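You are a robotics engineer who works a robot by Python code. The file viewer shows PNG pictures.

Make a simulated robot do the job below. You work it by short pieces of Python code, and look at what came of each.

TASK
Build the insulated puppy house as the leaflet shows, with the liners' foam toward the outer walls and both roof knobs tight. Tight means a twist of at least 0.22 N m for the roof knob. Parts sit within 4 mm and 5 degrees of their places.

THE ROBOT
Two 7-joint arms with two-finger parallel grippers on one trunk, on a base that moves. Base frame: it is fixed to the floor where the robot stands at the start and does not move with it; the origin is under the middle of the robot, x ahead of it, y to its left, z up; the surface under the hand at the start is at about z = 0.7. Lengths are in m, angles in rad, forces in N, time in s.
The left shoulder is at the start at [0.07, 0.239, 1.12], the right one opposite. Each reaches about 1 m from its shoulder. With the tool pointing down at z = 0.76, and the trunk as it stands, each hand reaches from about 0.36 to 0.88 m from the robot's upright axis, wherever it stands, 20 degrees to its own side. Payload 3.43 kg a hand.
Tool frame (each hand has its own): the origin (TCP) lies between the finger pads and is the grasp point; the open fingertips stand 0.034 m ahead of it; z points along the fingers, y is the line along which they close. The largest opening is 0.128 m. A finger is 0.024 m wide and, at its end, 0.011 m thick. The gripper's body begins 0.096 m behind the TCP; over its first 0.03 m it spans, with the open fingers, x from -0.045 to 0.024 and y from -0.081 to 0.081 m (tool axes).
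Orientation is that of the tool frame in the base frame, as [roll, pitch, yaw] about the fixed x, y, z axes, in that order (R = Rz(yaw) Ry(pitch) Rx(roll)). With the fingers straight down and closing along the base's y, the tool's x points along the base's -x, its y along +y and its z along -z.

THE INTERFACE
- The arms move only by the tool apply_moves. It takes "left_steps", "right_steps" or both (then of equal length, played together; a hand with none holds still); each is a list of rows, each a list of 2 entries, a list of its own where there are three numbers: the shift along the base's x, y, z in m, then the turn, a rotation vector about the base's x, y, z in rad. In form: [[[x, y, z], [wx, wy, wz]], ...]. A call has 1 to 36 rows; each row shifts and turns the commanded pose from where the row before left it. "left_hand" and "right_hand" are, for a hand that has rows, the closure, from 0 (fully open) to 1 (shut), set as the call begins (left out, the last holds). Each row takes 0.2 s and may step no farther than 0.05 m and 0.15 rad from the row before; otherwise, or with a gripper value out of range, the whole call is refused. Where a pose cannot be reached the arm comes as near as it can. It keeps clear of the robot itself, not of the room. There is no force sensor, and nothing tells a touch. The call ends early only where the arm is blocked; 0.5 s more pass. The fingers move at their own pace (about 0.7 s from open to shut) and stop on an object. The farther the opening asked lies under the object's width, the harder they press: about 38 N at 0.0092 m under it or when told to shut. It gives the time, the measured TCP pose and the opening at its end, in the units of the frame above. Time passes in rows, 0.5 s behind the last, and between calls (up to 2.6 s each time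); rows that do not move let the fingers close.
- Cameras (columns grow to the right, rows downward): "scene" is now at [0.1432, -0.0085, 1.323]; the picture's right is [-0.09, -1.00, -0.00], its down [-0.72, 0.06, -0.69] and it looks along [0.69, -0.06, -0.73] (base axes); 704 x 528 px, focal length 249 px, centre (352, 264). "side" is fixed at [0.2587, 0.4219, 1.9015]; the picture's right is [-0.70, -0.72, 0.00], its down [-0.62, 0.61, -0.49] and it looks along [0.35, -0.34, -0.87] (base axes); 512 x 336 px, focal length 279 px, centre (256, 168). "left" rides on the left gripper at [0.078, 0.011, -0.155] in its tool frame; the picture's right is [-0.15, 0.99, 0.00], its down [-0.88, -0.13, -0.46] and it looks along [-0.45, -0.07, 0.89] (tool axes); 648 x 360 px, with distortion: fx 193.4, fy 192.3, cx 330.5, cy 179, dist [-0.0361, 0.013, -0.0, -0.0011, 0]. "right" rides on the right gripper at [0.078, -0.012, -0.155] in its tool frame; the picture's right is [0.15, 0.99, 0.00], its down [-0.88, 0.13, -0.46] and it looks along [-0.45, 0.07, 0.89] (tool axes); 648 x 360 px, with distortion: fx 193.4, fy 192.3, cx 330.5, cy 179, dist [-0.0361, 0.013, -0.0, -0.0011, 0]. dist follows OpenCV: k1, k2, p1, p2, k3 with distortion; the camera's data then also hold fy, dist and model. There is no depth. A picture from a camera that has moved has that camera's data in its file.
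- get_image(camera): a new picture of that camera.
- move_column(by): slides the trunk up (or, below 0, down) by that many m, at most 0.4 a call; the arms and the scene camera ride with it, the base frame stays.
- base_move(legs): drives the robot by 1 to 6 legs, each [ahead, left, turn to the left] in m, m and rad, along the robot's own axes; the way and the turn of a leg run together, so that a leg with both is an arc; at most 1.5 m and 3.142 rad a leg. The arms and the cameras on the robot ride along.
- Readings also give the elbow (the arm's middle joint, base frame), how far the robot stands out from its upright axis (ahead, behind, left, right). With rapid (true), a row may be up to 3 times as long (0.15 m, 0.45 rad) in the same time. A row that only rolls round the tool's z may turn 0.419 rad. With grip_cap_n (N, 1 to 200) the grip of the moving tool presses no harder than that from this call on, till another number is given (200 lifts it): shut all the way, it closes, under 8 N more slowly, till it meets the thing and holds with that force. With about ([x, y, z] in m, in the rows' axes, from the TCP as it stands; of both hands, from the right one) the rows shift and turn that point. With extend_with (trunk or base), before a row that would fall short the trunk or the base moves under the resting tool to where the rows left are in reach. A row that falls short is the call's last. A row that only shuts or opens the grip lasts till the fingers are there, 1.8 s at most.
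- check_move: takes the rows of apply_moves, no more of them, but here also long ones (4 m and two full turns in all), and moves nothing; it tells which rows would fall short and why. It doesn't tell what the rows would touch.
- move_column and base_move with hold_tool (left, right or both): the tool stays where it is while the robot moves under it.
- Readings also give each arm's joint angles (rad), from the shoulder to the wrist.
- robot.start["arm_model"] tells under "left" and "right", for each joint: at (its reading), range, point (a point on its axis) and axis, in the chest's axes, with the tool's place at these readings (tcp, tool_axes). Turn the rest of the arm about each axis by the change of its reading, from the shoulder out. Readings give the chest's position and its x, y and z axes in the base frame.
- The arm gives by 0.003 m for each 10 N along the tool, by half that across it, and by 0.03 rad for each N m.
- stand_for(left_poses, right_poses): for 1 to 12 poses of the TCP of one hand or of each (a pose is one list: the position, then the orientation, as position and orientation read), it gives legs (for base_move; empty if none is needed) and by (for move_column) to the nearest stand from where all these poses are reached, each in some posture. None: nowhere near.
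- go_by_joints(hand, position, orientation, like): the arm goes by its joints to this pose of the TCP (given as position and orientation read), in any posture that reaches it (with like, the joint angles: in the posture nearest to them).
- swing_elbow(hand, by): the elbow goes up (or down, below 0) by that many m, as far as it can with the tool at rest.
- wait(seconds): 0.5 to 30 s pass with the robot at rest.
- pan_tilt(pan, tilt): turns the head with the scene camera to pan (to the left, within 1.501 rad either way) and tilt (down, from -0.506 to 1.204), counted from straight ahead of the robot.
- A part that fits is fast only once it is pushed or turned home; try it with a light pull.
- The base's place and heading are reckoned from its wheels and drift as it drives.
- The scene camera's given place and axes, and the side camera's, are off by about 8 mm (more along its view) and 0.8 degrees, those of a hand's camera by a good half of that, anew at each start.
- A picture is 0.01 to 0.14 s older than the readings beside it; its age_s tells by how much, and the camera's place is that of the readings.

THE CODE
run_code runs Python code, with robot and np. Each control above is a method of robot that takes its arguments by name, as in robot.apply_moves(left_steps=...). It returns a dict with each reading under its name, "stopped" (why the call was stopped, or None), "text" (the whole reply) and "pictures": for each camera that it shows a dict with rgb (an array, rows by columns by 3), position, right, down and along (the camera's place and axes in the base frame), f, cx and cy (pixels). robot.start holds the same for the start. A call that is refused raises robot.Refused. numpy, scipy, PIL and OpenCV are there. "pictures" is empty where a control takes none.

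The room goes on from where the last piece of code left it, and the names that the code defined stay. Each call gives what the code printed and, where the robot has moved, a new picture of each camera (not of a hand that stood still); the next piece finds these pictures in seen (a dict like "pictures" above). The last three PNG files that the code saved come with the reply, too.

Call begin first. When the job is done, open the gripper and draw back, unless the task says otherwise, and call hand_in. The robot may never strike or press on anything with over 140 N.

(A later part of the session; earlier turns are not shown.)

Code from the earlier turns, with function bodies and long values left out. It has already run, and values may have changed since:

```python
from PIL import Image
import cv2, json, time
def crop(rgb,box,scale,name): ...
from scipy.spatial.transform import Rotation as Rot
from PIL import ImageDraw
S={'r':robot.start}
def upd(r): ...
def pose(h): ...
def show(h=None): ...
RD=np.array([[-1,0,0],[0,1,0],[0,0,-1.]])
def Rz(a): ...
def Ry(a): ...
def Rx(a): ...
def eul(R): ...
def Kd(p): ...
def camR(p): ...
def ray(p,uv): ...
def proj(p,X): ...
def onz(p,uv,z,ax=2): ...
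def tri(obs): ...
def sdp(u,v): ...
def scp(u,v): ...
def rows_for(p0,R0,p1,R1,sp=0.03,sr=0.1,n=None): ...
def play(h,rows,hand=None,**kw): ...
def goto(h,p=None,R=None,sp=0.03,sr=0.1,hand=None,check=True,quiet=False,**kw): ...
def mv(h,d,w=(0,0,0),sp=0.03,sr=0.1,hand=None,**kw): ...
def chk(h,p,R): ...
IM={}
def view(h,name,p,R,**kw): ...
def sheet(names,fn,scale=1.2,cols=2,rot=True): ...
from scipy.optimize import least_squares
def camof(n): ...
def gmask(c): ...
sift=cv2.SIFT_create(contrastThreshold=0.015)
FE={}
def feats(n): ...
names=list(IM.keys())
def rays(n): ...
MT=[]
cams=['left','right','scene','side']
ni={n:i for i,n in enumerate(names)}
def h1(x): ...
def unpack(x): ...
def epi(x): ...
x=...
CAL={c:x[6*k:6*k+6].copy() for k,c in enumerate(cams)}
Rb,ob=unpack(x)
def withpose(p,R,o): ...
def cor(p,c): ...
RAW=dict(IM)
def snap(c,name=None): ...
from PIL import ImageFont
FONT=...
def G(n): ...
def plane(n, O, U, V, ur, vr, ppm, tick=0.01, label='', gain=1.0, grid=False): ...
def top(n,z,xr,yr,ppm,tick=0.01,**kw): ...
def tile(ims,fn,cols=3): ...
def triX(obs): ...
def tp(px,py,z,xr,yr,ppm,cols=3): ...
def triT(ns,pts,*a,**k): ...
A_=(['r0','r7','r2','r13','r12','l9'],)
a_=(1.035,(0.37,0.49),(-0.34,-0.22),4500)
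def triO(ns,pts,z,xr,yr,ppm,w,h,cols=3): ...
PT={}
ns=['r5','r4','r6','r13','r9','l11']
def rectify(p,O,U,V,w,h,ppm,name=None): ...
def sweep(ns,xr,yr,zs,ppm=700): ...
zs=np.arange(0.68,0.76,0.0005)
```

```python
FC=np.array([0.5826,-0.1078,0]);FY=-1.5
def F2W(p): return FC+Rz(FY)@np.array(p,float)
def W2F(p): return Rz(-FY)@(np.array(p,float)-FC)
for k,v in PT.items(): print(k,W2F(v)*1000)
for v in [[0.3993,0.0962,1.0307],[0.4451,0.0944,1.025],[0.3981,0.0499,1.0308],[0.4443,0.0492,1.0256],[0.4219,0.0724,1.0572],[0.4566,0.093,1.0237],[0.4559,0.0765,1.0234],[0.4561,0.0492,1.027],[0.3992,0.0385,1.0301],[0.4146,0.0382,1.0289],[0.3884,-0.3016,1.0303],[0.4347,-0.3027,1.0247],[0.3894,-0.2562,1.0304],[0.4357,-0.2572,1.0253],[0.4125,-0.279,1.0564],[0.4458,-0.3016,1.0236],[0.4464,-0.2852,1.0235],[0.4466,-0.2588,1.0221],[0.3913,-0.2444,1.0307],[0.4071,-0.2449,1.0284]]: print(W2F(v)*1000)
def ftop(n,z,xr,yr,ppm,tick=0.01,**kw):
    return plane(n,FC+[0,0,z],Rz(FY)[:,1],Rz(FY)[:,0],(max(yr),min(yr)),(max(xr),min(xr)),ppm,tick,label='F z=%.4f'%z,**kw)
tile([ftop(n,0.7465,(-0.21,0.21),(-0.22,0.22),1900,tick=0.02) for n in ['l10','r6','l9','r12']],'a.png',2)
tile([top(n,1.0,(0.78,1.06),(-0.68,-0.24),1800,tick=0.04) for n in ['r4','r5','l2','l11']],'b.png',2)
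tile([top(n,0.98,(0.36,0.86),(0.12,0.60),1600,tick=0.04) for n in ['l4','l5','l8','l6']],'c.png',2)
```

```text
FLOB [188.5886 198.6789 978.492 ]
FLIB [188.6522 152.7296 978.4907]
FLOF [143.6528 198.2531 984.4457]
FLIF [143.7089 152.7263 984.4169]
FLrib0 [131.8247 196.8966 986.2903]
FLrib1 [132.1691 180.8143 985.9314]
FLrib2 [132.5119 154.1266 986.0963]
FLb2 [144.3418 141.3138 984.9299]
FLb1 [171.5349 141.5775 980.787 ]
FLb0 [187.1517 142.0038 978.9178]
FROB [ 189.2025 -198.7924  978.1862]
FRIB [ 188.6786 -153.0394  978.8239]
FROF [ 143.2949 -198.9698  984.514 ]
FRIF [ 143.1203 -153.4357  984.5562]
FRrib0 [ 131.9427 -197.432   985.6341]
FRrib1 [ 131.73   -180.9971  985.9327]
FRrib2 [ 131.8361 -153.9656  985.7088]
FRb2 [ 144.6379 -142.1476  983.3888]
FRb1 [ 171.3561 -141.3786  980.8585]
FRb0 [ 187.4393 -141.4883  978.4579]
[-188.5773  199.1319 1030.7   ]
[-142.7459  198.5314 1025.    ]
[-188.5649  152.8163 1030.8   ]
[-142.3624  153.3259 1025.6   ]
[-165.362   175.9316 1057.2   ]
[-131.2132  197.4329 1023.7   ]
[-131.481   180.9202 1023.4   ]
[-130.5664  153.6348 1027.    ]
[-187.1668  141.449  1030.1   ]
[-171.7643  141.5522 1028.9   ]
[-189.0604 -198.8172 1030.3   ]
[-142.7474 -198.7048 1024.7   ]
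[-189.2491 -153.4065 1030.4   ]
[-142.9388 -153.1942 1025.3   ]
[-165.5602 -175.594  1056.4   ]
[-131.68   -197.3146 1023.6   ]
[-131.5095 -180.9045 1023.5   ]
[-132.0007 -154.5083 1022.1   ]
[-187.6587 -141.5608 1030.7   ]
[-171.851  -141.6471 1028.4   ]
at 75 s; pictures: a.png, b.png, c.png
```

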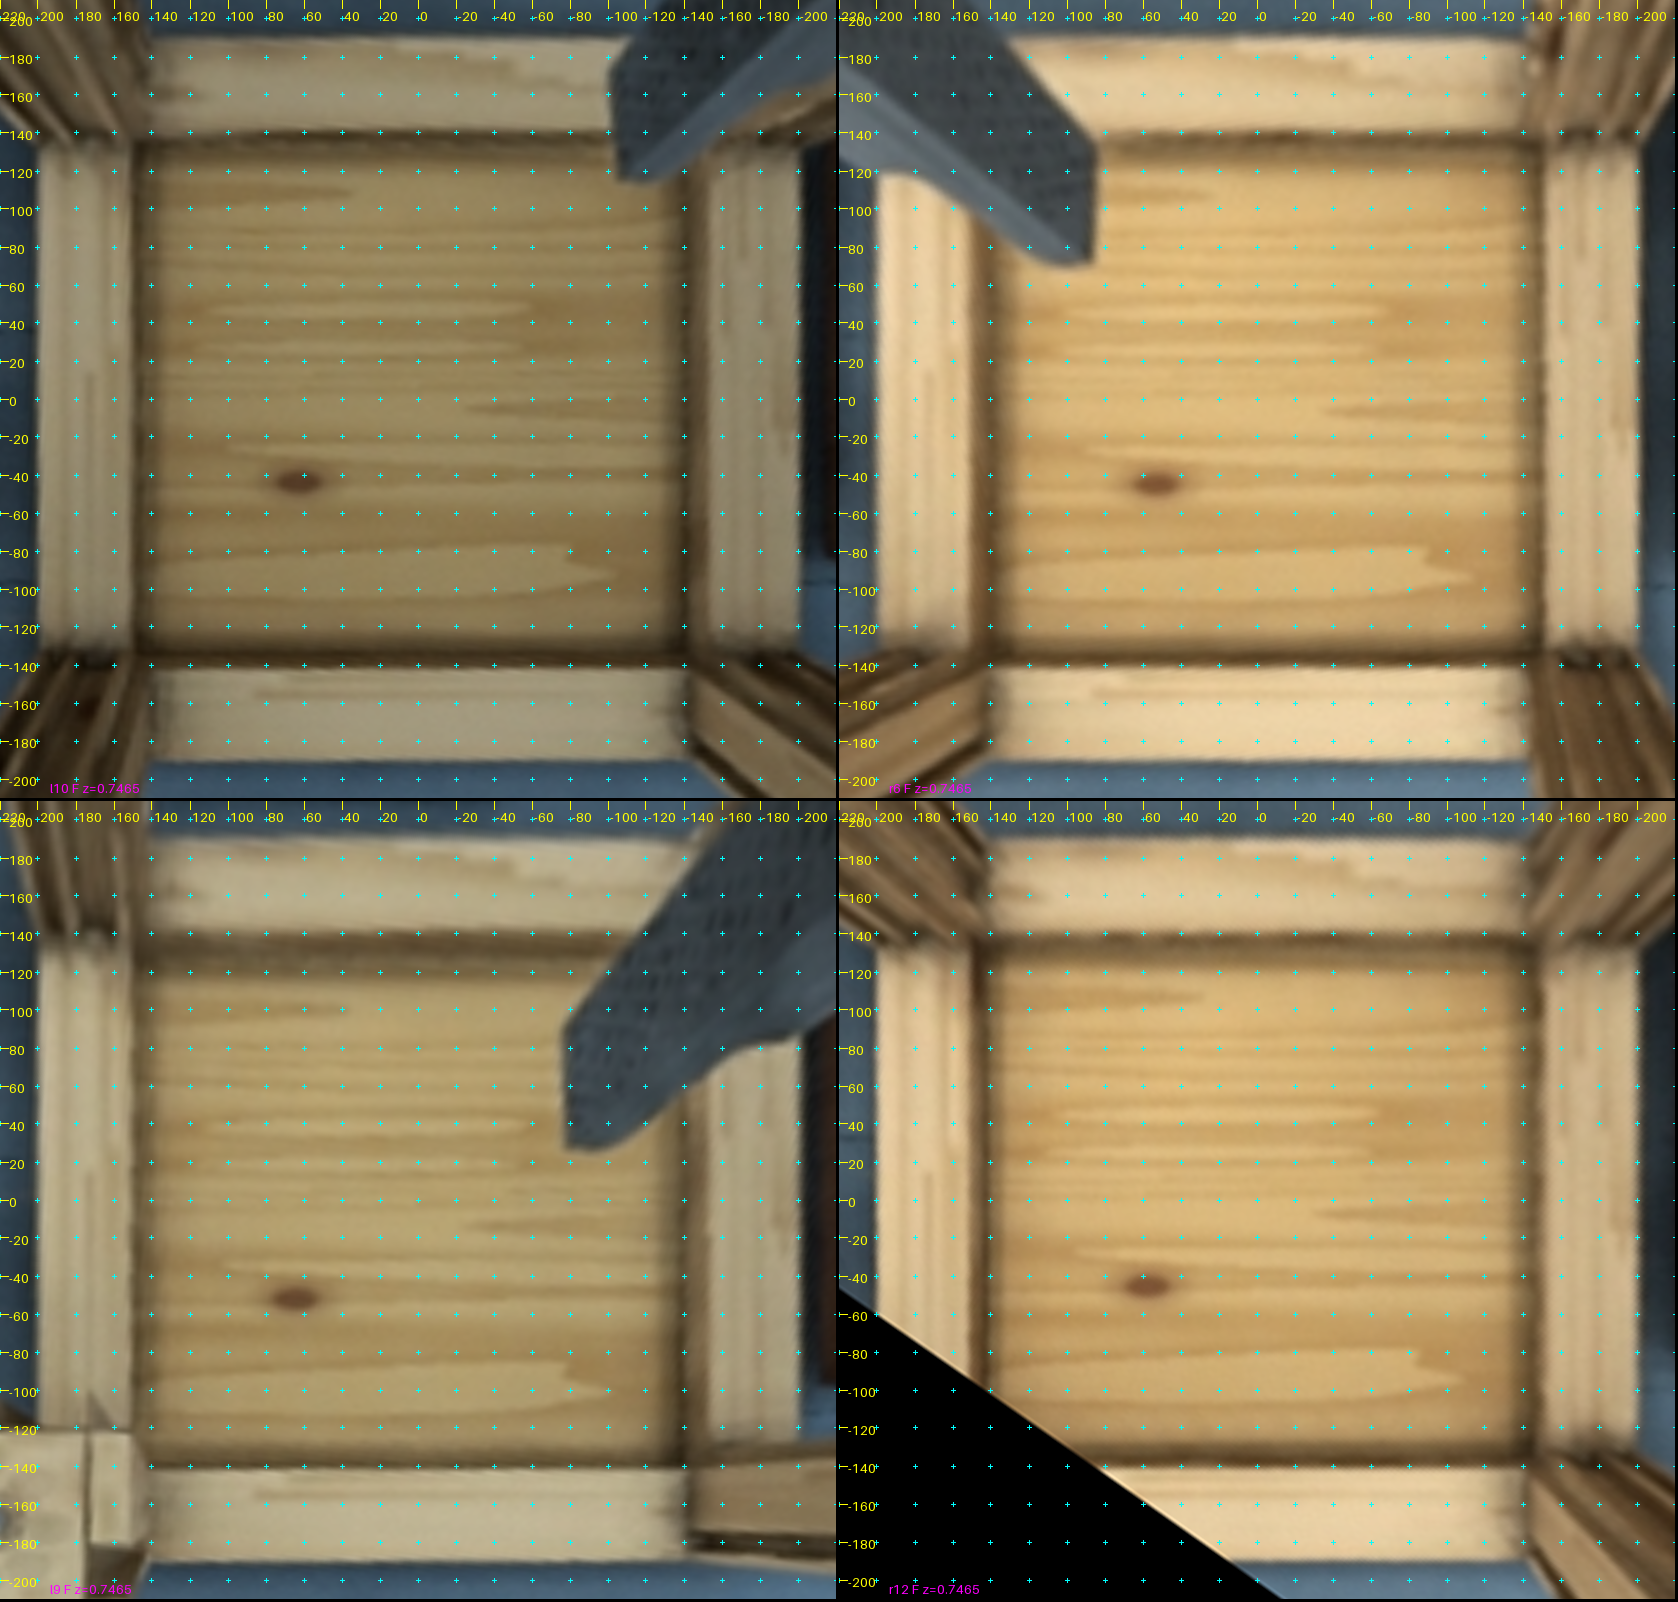

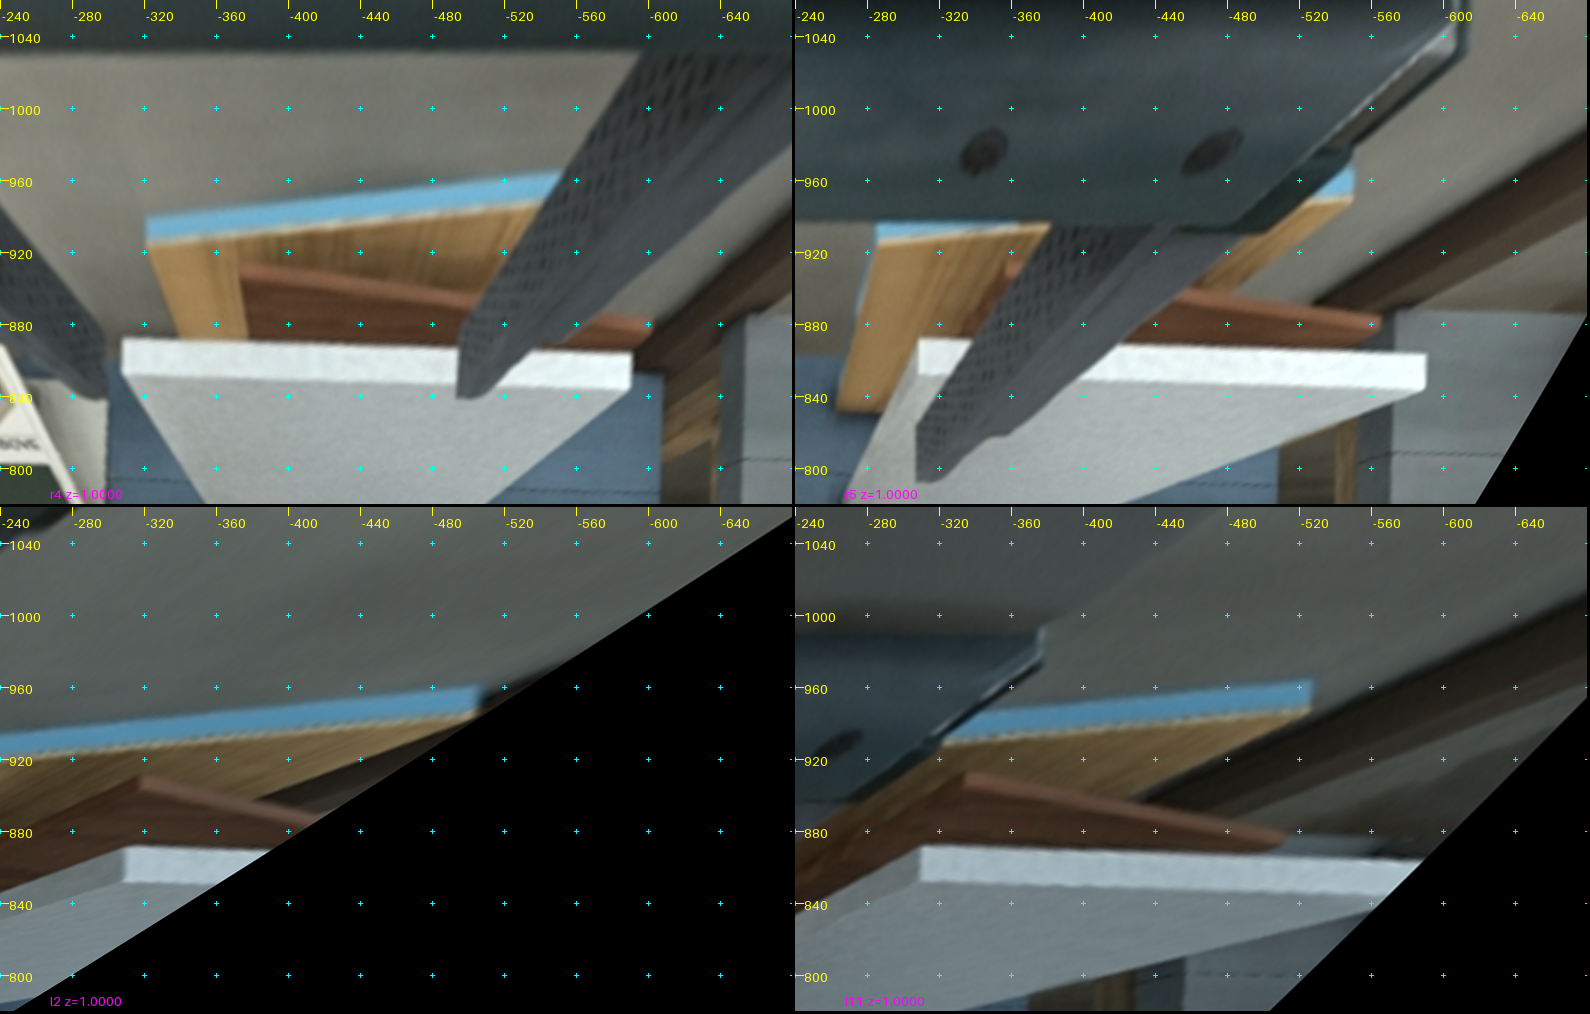

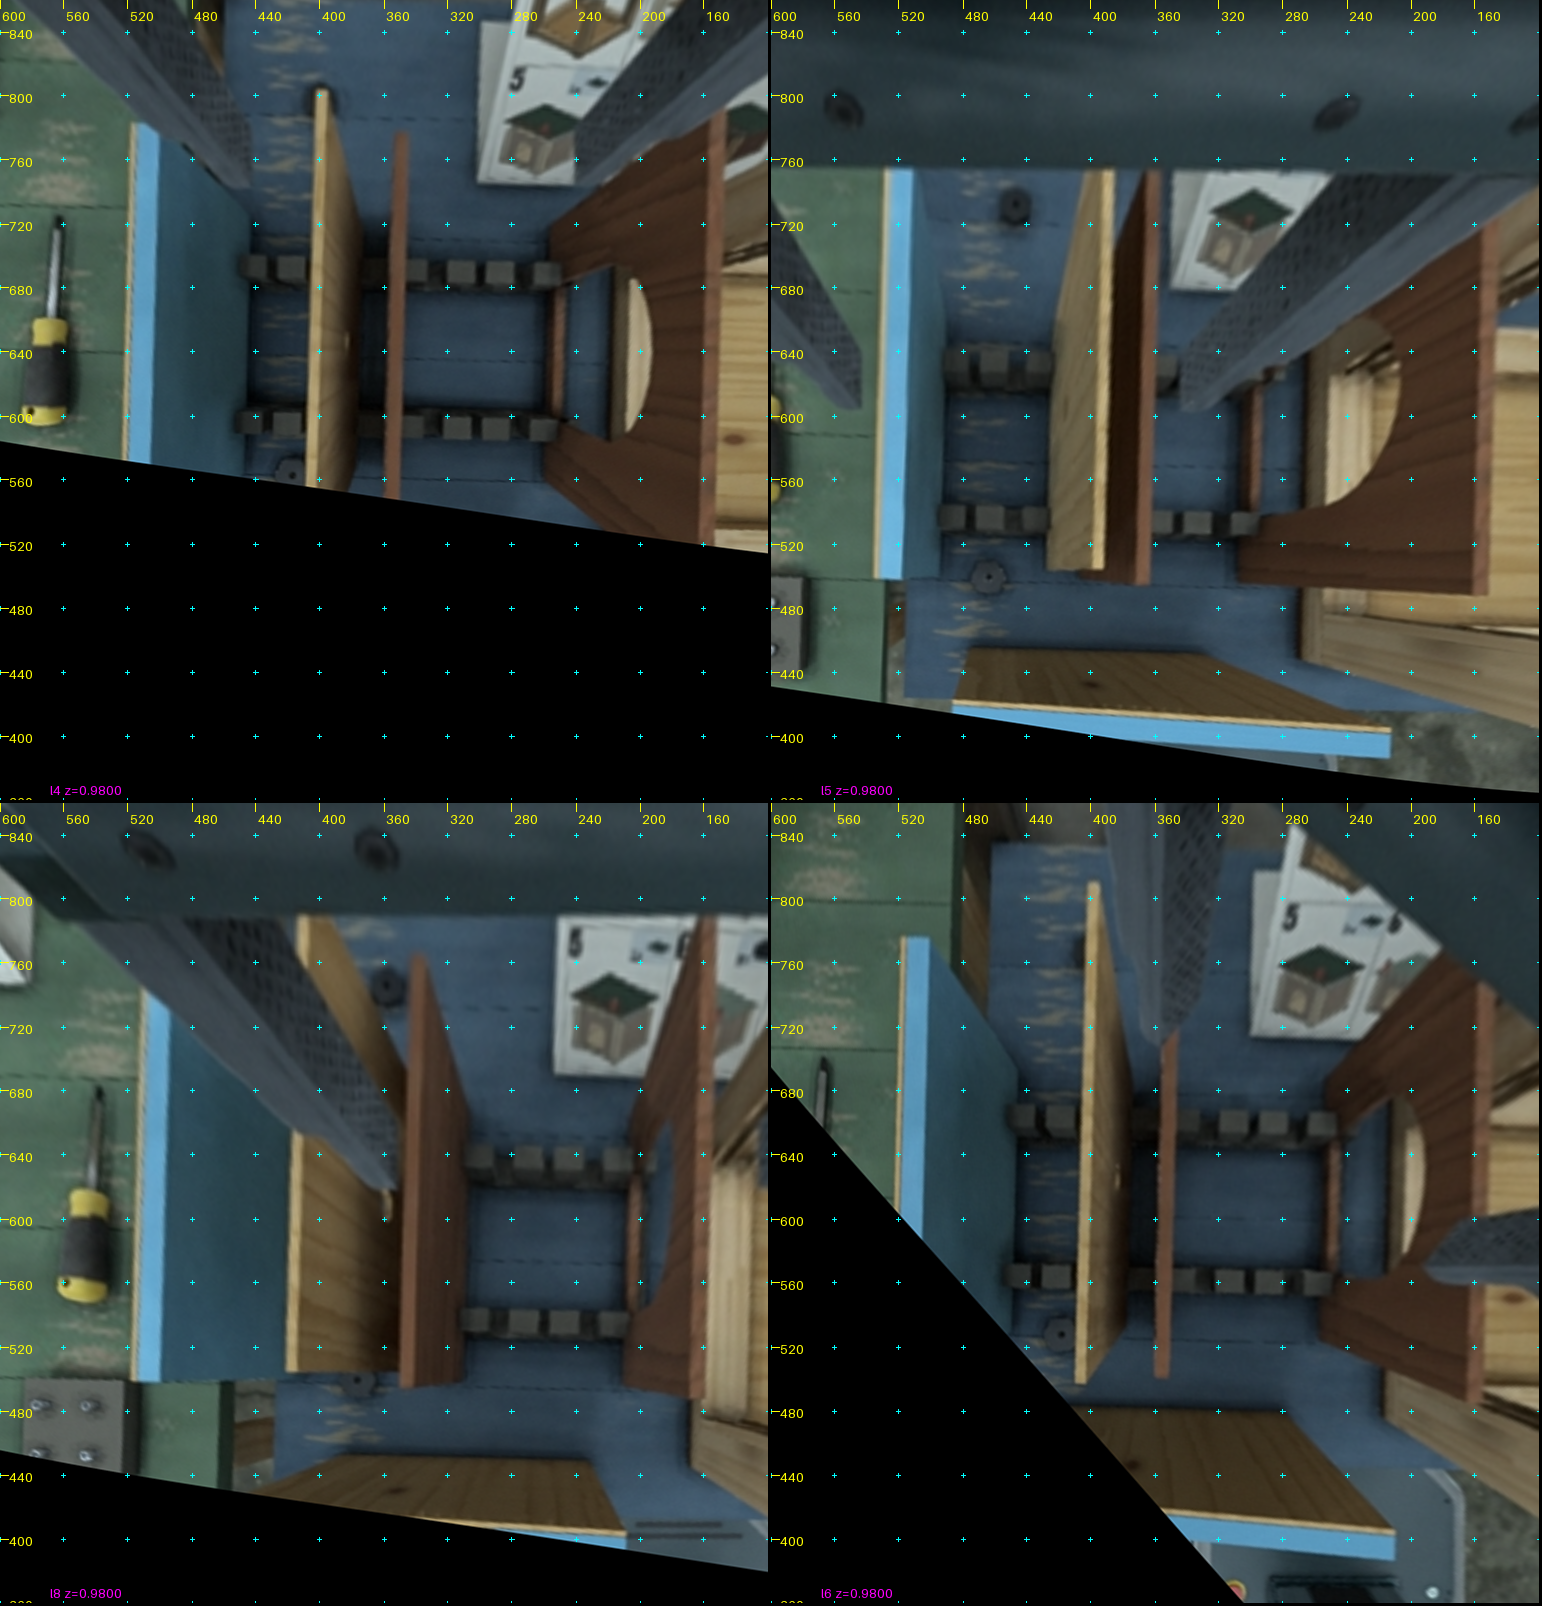

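```python
ns=['r4','r5','l2','l11']
for nm,pts in dict(foamFL=[(122,338),(918,338),(124,845),(920,845)],foamNL=[(122,375),(918,374),(125,882),(921,881)],foamFR=[(633,353),(1427,354)],foamNR=[(631,390),(1425,390)],bwL=[(240,268),(140,780),(965,778)],bwR=[(650,326),(1381,324),(1282,841)],flLn=[(147,244),(877,245)],flRf=[(1354,170),(480,685),(1314,680)],flRn=[(1353,202),(476,715),(1310,710)]).items():
    X,e=triO(ns,pts,1.0,(0.78,1.06),(-0.68,-0.24),1800,795,507,2); PT[nm]=X; print(nm,X,e)
ns=['l4','l5','l8','l6']
for nm,pts in dict(llFw=[(130,123),(900,936)],llFf=[(159,124),(929,937)],llNw=[(873,577),(131,1380)],llNf=[(902,579),(161,1381)],fbF=[(322,89),(1094,882)],fbN=[(1098,569),(291,1371),(1080,1383)],swF=[(402,132),(419,953)],swN=[(1143,584),(406,1386),(1161,1377)],doorN=[(1480,595),(697,1397),(1473,1401)],nlRw=[(1391,728),(628,1532),(1396,1529)],nlRf=[(1390,758),(1395,1560)]).items():
    X,e=triO(ns,pts,0.98,(0.36,0.86),(0.12,0.60),1600,771,803,2); PT[nm]=X; print(nm,X,e)
def face(n,A,B,zr=(1.05,0.68),ppm=1300,pad=0.04,L=None):
    A=np.array([A[0],A[1],0]);B=np.array([B[0],B[1],0]);U=(B-A)/np.linalg.norm(B-A)
    return plane(n,A,U,[0,0,1],(-pad,(L or np.linalg.norm(B-A))+pad),zr,ppm,0.02)
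tile([face('r3',PT['foamNL'],PT['foamNR'],L=.3),face('r5',PT['foamNL'],PT['foamNR'],L=.3),face('l7',PT['fbN']+[0,.004,0],PT['fbF']+[0,.004,0],L=.3),face('l6',PT['llNf'],PT['llFf'],L=.3),face('l9',PT['swN']-[0,.004,0],PT['swF']-[0,.004,0],L=.3),face('l7',PT['nlRw'],PT['nlRw']+[0.0175,0.28,0],L=.3)],'a.png')
tile([top(n,0.96,(0.42,0.82),(-0.46,-0.28),2000,tick=0.02) for n in ['r3','r6','r13','r2','l10']],'b.png',5)
```

```text
foamFL [ 0.8717 -0.3081  1.0007] [0.  0.  0.3 0.3]
foamNL [ 0.8514 -0.3081  1.001 ] [0.2 0.3 0.3 0.4]
foamFR [ 0.8639 -0.5918  0.9997] [0.2 0.3]
foamNR [ 0.8438 -0.5911  0.9992] [0. 0.]
bwL [ 0.9318 -0.3701  0.9749] [0.  0.3 0.4]
bwR [ 0.9227 -0.649   0.9369] [0.5 0.5 1.7]
flLn [ 0.9809 -0.3003  0.9346] [0.9 0.8]
flRf [ 0.9905 -0.5815  0.9759] [0.2 0.4 0.3]
flRn [ 0.9733 -0.5835  0.974 ] [0.6 0.6 0.6]
llFw [0.7985 0.5359 0.9468] [0.1 0.1]
llFf [0.7979 0.5159 0.9466] [0.1 0.1]
llNw [0.4988 0.5451 0.9443] [0.  0.1]
llNf [0.4977 0.525  0.9434] [0.2 0.4]
fbF [0.7891 0.395  1.0086] [0.2 0.2]
fbN [0.5046 0.4026 1.0128] [0.3 0.5 0.4]
swF [0.7945 0.3471 0.9425] [0.3 0.6]
swN [0.494  0.3558 0.9427] [0.2 0.6 0.4]
doorN [0.4889 0.1674 0.9903] [0.3 0.3 0.2]
nlRw [0.4024 0.2062 0.9725] [0.2 0.3 0.3]
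nlRf [0.383  0.2067 0.9725] [0.3 0.3]
at 75 s; pictures: a.png, b.png
```

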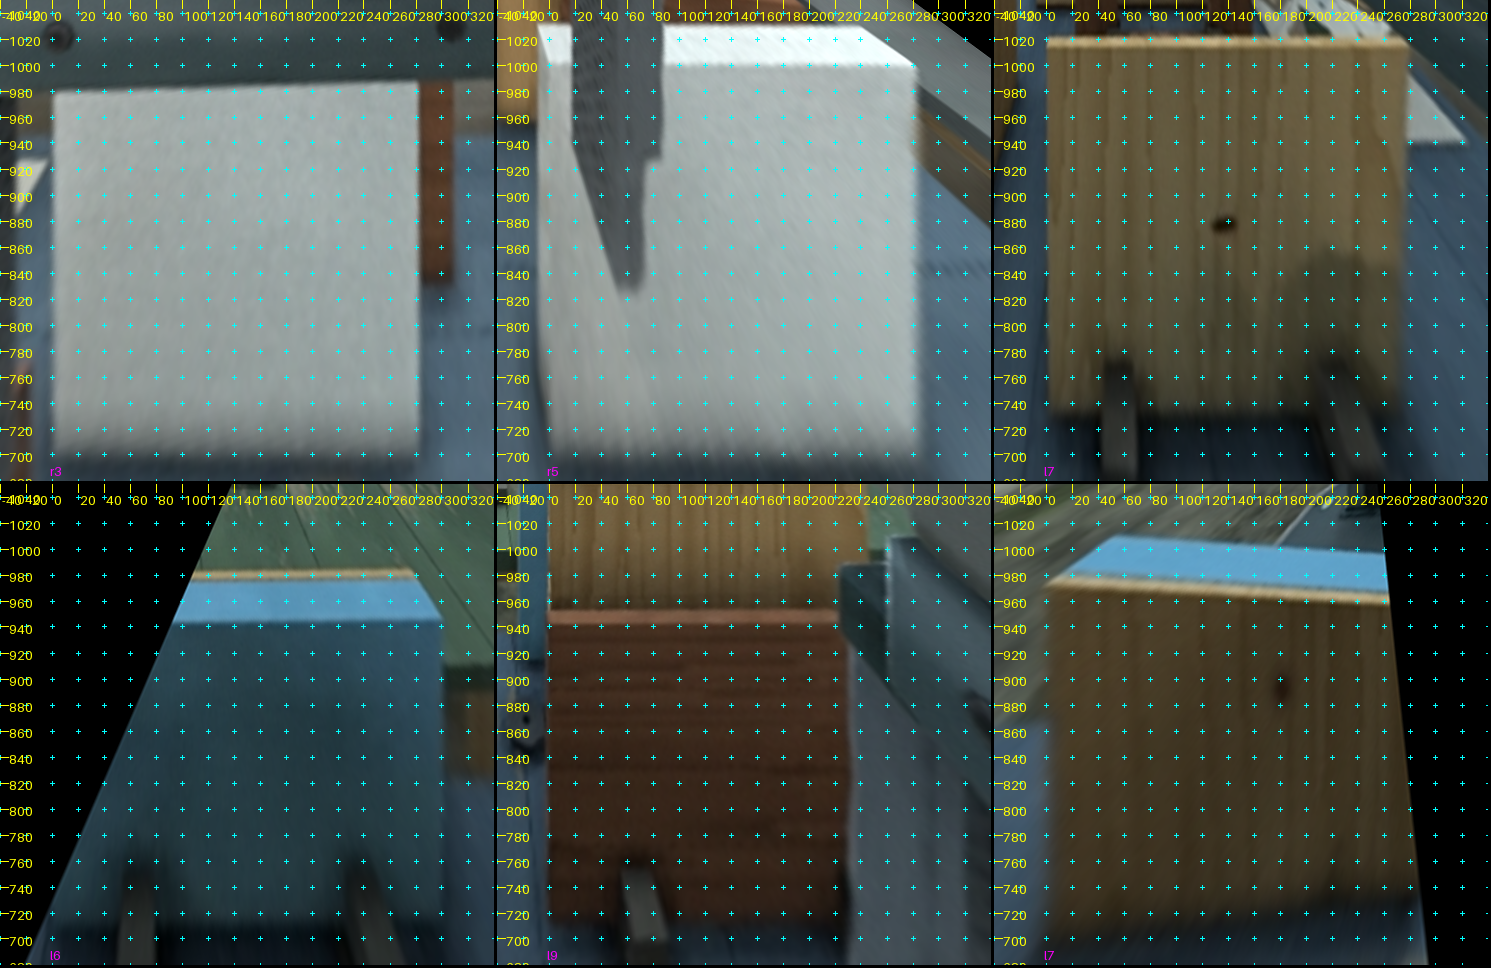

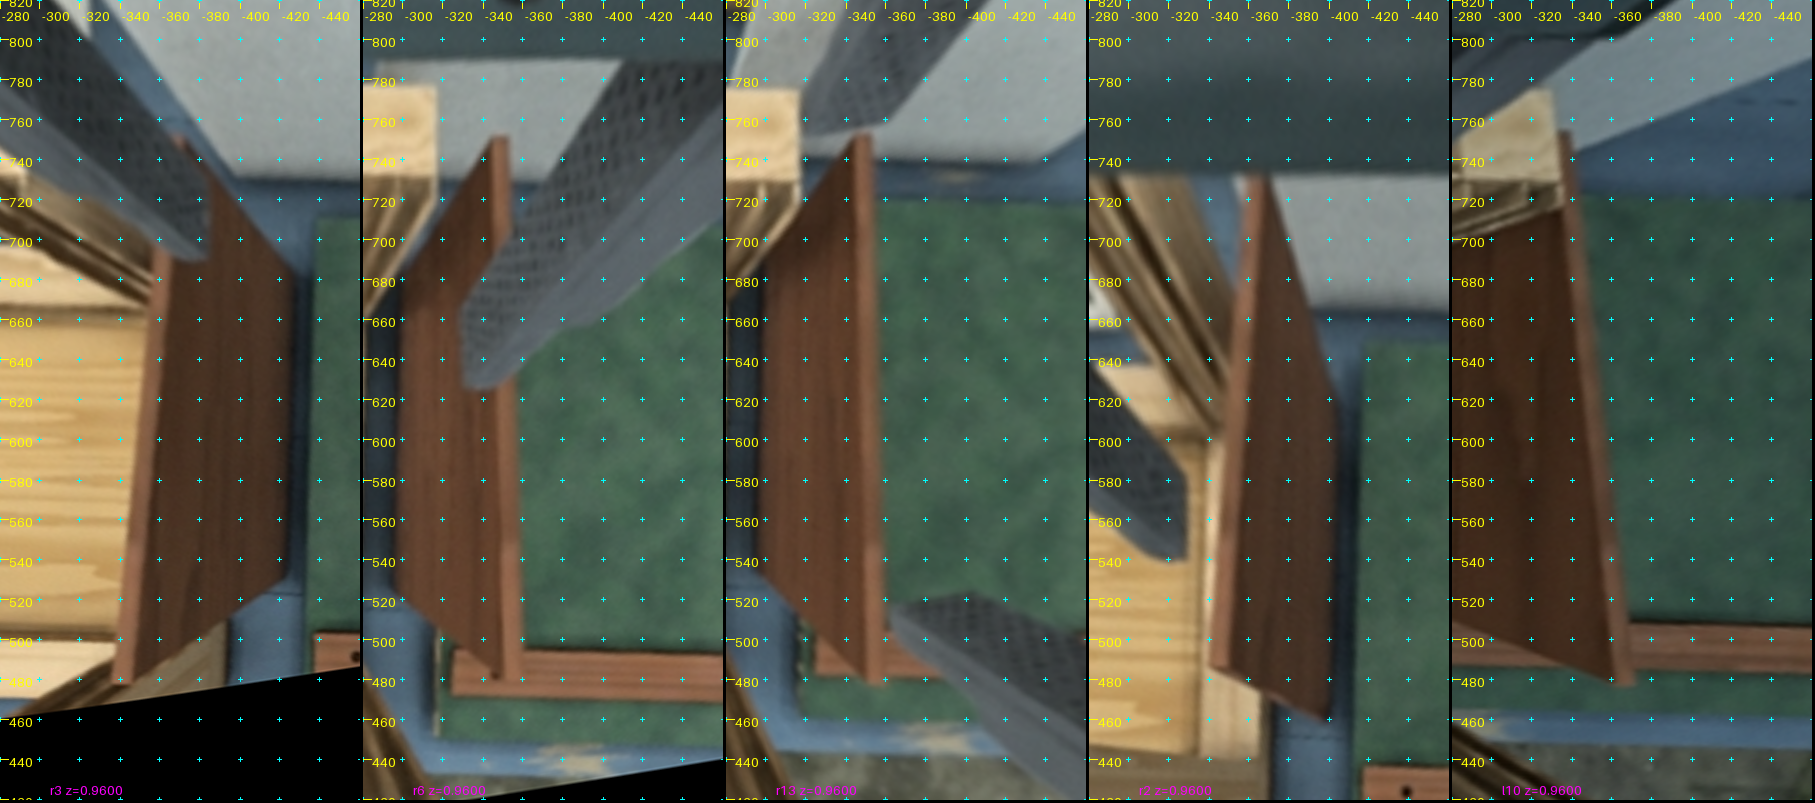

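```python
goto('right',[0.55,-0.25,1.25],RD,sp=0.045,sr=0.14)
goto('left',[0.50,0.25,1.22],Rz(-90)@RD,sp=0.045,sr=0.14)
# right hand looks along +y at the left hand
Rlook=Rx(60)@Rz(0)@RD
print(Rlook)
chk('right',[0.50,0.05,1.25],Rx(60)@Rz(90-90)@RD)
p=snap('scene','sc3'); 
pL,RL=pose('left');pR,RR=pose('right')
tile([plane('sc3',pR,RR[:,1],RR[:,2],(0.14,-0.14),(-0.30,0.06),2500,0.02),plane('sc0',np.array(robot.start['left_position']),[0,1,0],[0,0,-1],(0.14,-0.14),(-0.30,0.06),2500,0.02)],'a.png',2)
```

```text
right at [ 0.5486 -0.247   1.2483] err mm [-1.4  3.  -1.7] deg [-0.03  0.   -0.32] w 0.1281 q [1.662, 0.831, -1.363, 1.96, -1.412, 1.796, -1.983]
left at [0.5002 0.2483 1.2198] err mm [ 0.2 -1.7 -0.2] deg [ 0.29  0.32 -0.04] w 0.128 q [1.593, 0.883, -1.314, 2.129, 1.73, -1.801, -0.305]
[[-1.     0.     0.   ]
 [ 0.     0.5    0.866]
 [ 0.     0.866 -0.5  ]]
every row is in reach
at 80 s; pictures: scene, right, left, side, a.png
```

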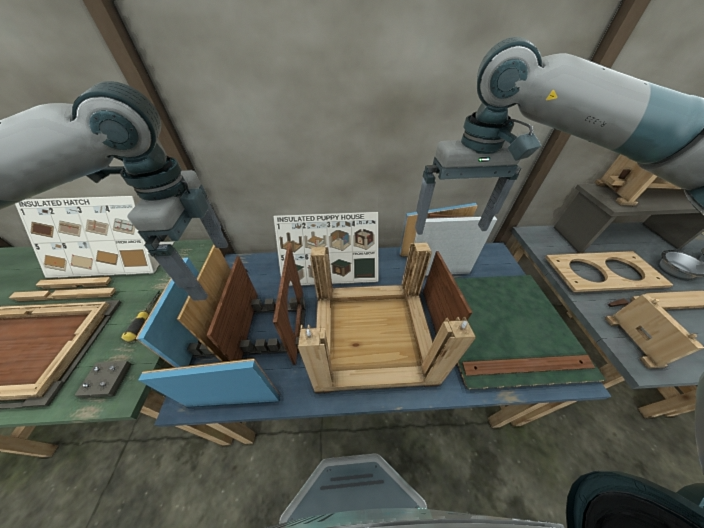

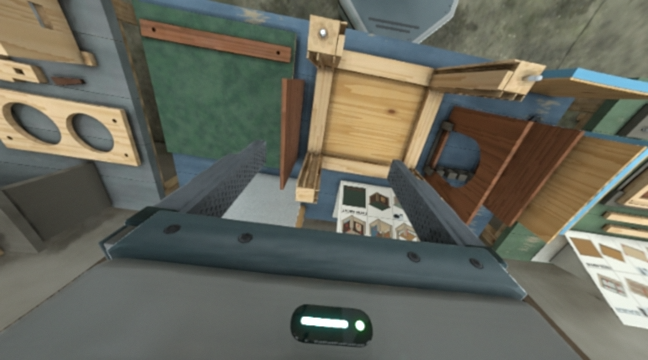

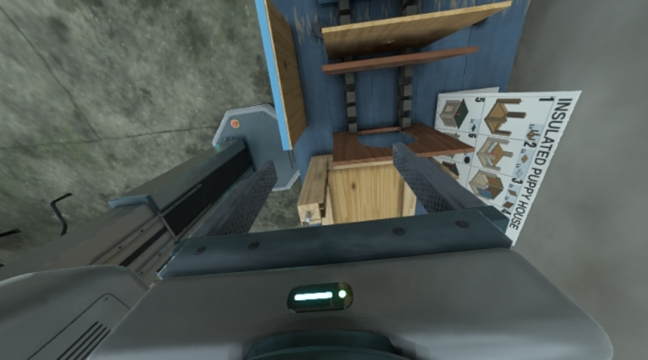

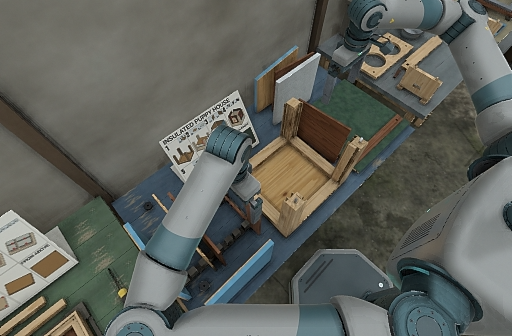

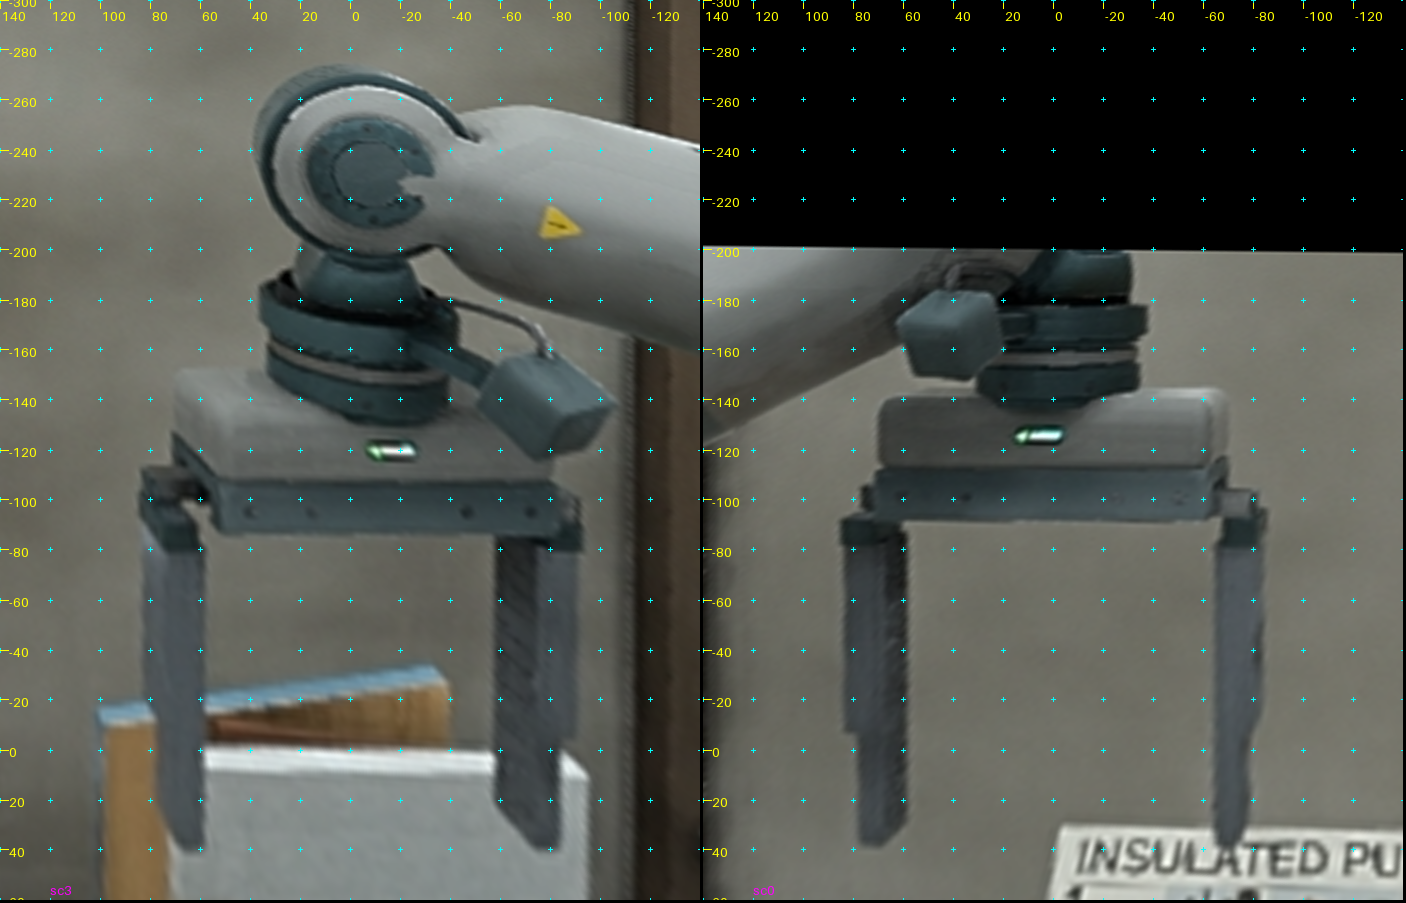

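```python
ims=[]
for h in ('left','right'):
    p=snap(h); t,R=pose(h)
    print(h,R.T@(p['position']-t))
    ims.append(plane(p,t+R@[0.012,0,0],R[:,1],R[:,2],(0.10,-0.10),(-0.06,0.07),4000,0.01,gain=1.5))
    ims.append(plane(p,t+R@[0,0.064,0],R[:,0],R[:,2],(0.04,-0.04),(-0.06,0.07),4000,0.01,gain=1.5))
    ims.append(plane(p,t+R@[0,-0.064,0],R[:,0],R[:,2],(0.04,-0.04),(-0.06,0.07),4000,0.01,gain=1.5))
tile([np.hstack(ims[:3]),np.hstack(ims[3:])],'a.png',1)
# feature map
rr=abs(epi(x)); par={}
def find(a):
    while par.setdefault(a,a)!=a: par[a]=par[par[a]]; a=par[a]
    return a
for m,e in zip(MT,rr):
    if e<0.5: par[find((m[0],m[1]))]=find((m[2],m[3]))
tr={}
for k in list(par): tr.setdefault(find(k),[]).append(k)
MAP={n:{} for n in names};cnt=0
for t in tr.values():
    if len(set(a for a,_ in t))<3 or len(t)>40: continue
    obs=[(IM[a],FE[a][0][i]) for a,i in t]
    X,e=tri(obs); e=np.linalg.norm(e,axis=1)
    vs=np.array([X-IM[a]['position'] for a,_ in t]);vs/=np.linalg.norm(vs,axis=1,keepdims=True)
    if e.max()<1.2 and (vs@vs.T).min()<np.cos(np.radians(10)):
        cnt+=1
        for a,i in t: MAP[a][i]=X
print(cnt,{n:len(v) for n,v in MAP.items()})
allX=np.array(list({tuple(v) for m in MAP.values() for v in m.values()}))
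b=allX[(allX[:,2]>0.68)&(allX[:,2]<0.73)]
for nm,s in dict(benchL=(b[:,1]>0.3)&(b[:,1]<0.55)&(b[:,0]>0.8),benchF=(b[:,0]<0.385)&(b[:,1]>-0.8)&(b[:,1]<0.5),green=(b[:,1]>0.65),roof=(b[:,1]<-0.42)&(b[:,1]>-0.8)&(b[:,0]>0.4)&(b[:,0]<0.8)).items(): print(nm,np.sort(b[s][:,2]))
```

```text
left [ 0.0767  0.0128 -0.1623]
right [ 0.0725 -0.0069 -0.1557]
1247 {'sc0': 182, 'sd0': 83, 'l0': 110, 'r0': 198, 'scene1': 270, 'right1': 296, 'left1': 244, 'side1': 93, 'l2': 205, 'l3': 180, 'l4': 149, 'l5': 93, 'l6': 108, 'l7': 48, 'l8': 162, 'l9': 169, 'l10': 132, 'l11': 147, 'l12': 233, 'l13': 75, 'l14': 181, 'l15': 121, 'l16': 189, 'l17': 149, 'r2': 196, 'r3': 154, 'r4': 212, 'r5': 175, 'r6': 167, 'r7': 247, 'r8': 95, 'r9': 85, 'r10': 80, 'r11': 152, 'r12': 291, 'r13': 136, 'scene2': 248}
benchL [0.6991 0.6999 0.6999 0.7001 0.7001 0.7005 0.7013 0.7013 0.7015 0.7032 0.7035 0.7093 0.711 ]
benchF [0.6923 0.6956 0.6966 0.6976 0.6979 0.6986 0.6992 0.6992 0.6993 0.71   0.7114 0.7208 0.7216 0.7227 0.7235 0.726  0.7264 0.7267 0.7271 0.7272]
green []
roof [0.7215 0.7232 0.7233 0.7234 0.7236 0.7247 0.7251 0.7257 0.7259 0.726  0.726  0.726  0.7261 0.7263 0.7265 0.7266 0.7268 0.7268 0.7272 0.7272 0.7276 0.7279
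 0.728  0.7281 0.7286 0.7292 0.7293 0.7296]
at 80 s; pictures: a.png
```

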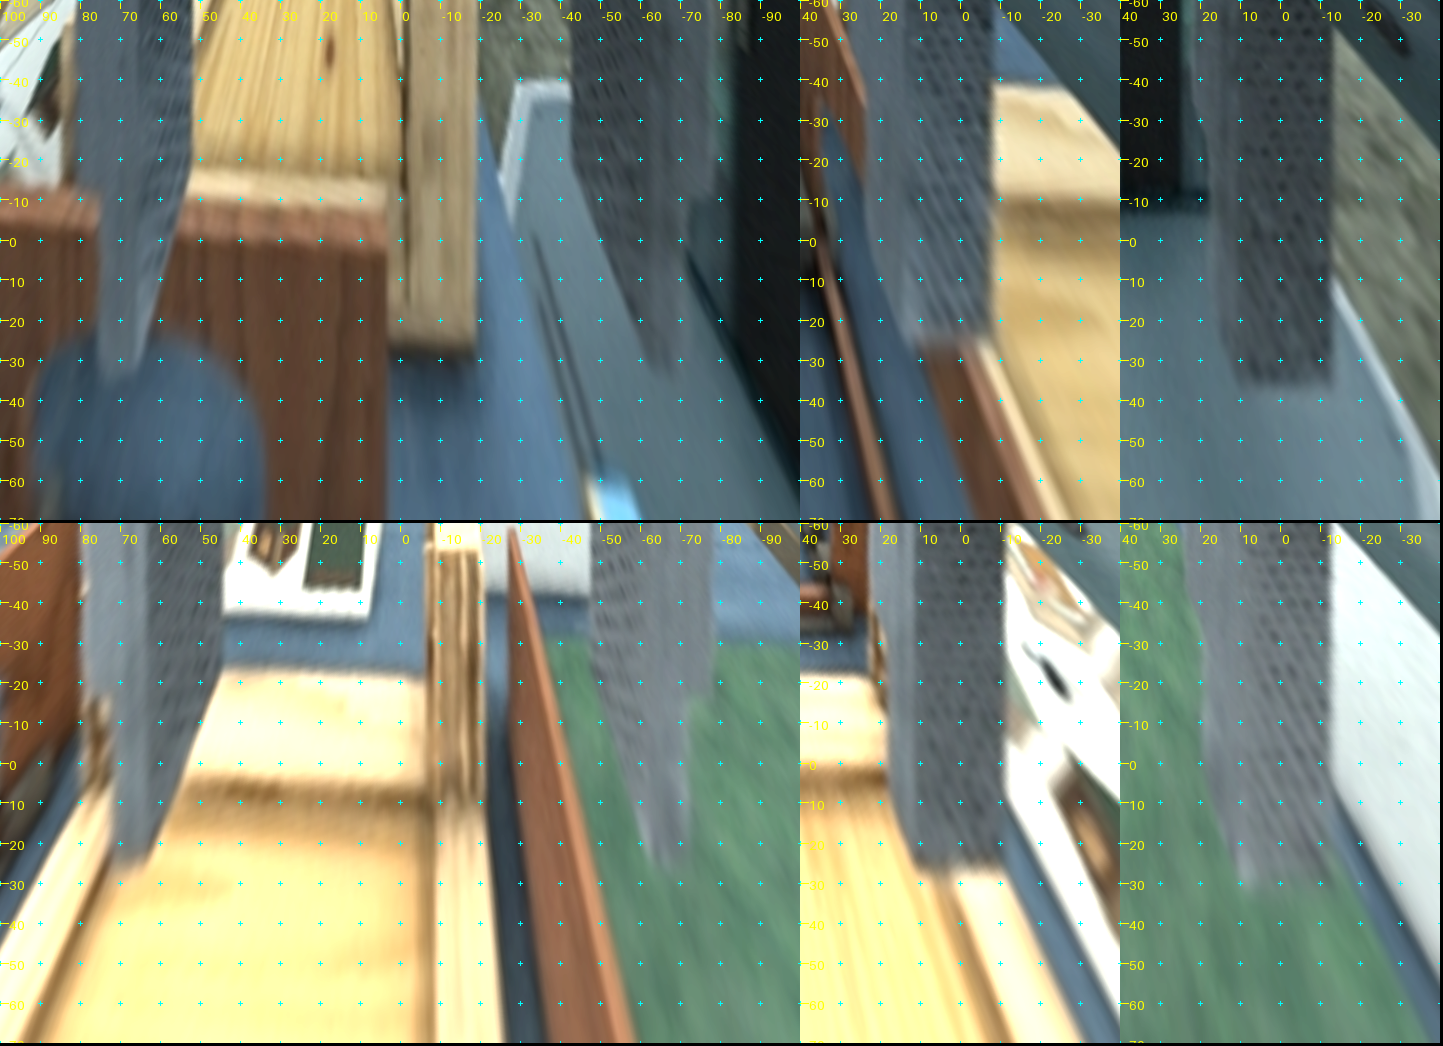

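```python
S['T']=(np.eye(3),np.zeros(3))   # map <- odometry
def pose(h):
    r=S['r'];A,b=S['T']
    return A@np.array(r[h+'_position'],float)+b, A@Rot.from_euler('xyz',r[h+'_orientation']).as_matrix()
def toodo(rows):
    A,_=S['T']; return [[(A.T@np.array(d)).tolist(),(A.T@np.array(w)).tolist()] for d,w in rows]
def play(h,rows,hand=None,**kw):
    r=None; rows=toodo(rows)
    for i in range(0,len(rows),36):
        a={h+'_steps':rows[i:i+36]}
        if hand is not None: a[h+'_hand']=hand
        r=upd(robot.apply_moves(**a,**kw))
        if r.get('stopped'): break
    return r
def chk(h,*way):
    p0,R0=pose(h);rows=[]
    for p,R in zip(way[::2],way[1::2]):
        rows+=rows_for(p0,R0,p,R,0.1,0.3); p0,R0=np.array(p,float),R
    r=robot.check_move(**{h+'_steps':toodo(rows)})
    print(h,len(rows),'rows:',r['text']); return 'every row' in r['text']
def cor0(p,c):
    R=camR(p); return withpose(p,R@Rot.from_rotvec(CAL[c][:3]).as_matrix(),np.array(p['position'])+R@CAL[c][3:])
def applyT(p,T):
    A,b=T; return withpose(p,A@camR(p),A@np.array(p['position'])+b)
def snap(c,name=None):
    r=robot.get_image(camera=c); p=cor0(r['pictures'][c],c); p['cam']=c
    if c!='side': p=applyT(p,S['T'])
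    p['tcp']={h:pose(h) for h in('left','right')}
    if name: IM[name]=p
    return p
MD=np.array([FE[n][1][i] for n in names for i in MAP[n]]); MX=np.array([MAP[n][i] for n in names for i in MAP[n]])
def mapmatch(p,c,gate=15,X=None,Dm=None):
    X=MX if X is None else X; Dm=MD if Dm is None else Dm
    g=cv2.cvtColor(np.asarray(p['rgb']).astype(np.uint8),cv2.COLOR_RGB2GRAY)
    k,d=sift.detectAndCompute(g,gmask(c) if c in('left','right') else None)
    uv=np.array([q.pt for q in k])-0.25; d=np.sqrt(d/d.sum(1,keepdims=True))
    Xc=(X-p['position'])@camR(p); ok=(Xc[:,2]>0.05)&(np.abs(Xc[:,0]/Xc[:,2])<2)&(np.abs(Xc[:,1]/Xc[:,2])<1.4)
    if ok.sum()==0: return np.zeros((0,3)),np.zeros((0,2))
    pu=proj(p,X[ok]); D=d@Dm[ok].T
    D[np.linalg.norm(uv[:,None]-pu[None],axis=2)>gate]=0
    j=D.argmax(1); g=D.max(1)>0.93
    return X[ok][j[g]],uv[g]
def reloc(cs=('scene','left','right'),gate=20,apply=True):
    ps=[snap(c) for c in cs]; ms=[mapmatch(p,c,gate) for p,c in zip(ps,cs)]
    c0=np.array([0.58,-0.1,0.85])
    def mk(v):
        A=Rot.from_rotvec(v[:3]).as_matrix(); return A,c0+v[3:]-A@c0
    def res(v,pri=True):
        out=[((proj(applyT(p,mk(v)),X)-uv)*(0.6 if c=='scene' else 1)).ravel() for p,c,(X,uv) in zip(ps,cs,ms) if len(X)]
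        return np.concatenate(out)
    v=np.zeros(6)
    for s in (5,2,1,0.5):
        v=least_squares(lambda u:res(np.array([0,0,u[0],u[1],u[2],0])),v[[2,3,4]],loss='cauchy',f_scale=s,x_scale=0.001).x; v=np.array([0,0,v[0],v[1],v[2],0])
    r=res(v); print('reloc n',[len(m[0]) for m in ms],'med px %.2f'%np.median(abs(r)),'yaw deg %.3f'%np.degrees(v[2]),'shift mm',np.round(v[3:5]*1000,2))
    if apply:
        A,b=mk(v);A0,b0=S['T'];S['T']=(A@A0,A@b0+b)
    return v
reloc(apply=False);reloc(('left',),apply=False);reloc(('right',),apply=False);reloc(('scene',),apply=False)
tile([top(n,0.70,(0.25,1.15),(-1.0,0.7),1000,tick=0.05) for n in ['right1','scene1']],'a.png',1)
tile([top(n,0.0,(-0.1,1.1),(-1.1,1.0),750,tick=0.1) for n in ['sc0']],'b.png',1)
```

```text
reloc n [284, 140, 277] med px 0.17 yaw deg 0.002 shift mm [ 0.21 -0.54]
reloc n [139] med px 0.26 yaw deg 0.162 shift mm [ 0.3 -0.9]
reloc n [263] med px 0.24 yaw deg -0.029 shift mm [ 0.54 -1.09]
reloc n [281] med px 0.09 yaw deg 0.003 shift mm [0.1  0.06]
at 80 s; pictures: a.png, b.png
```

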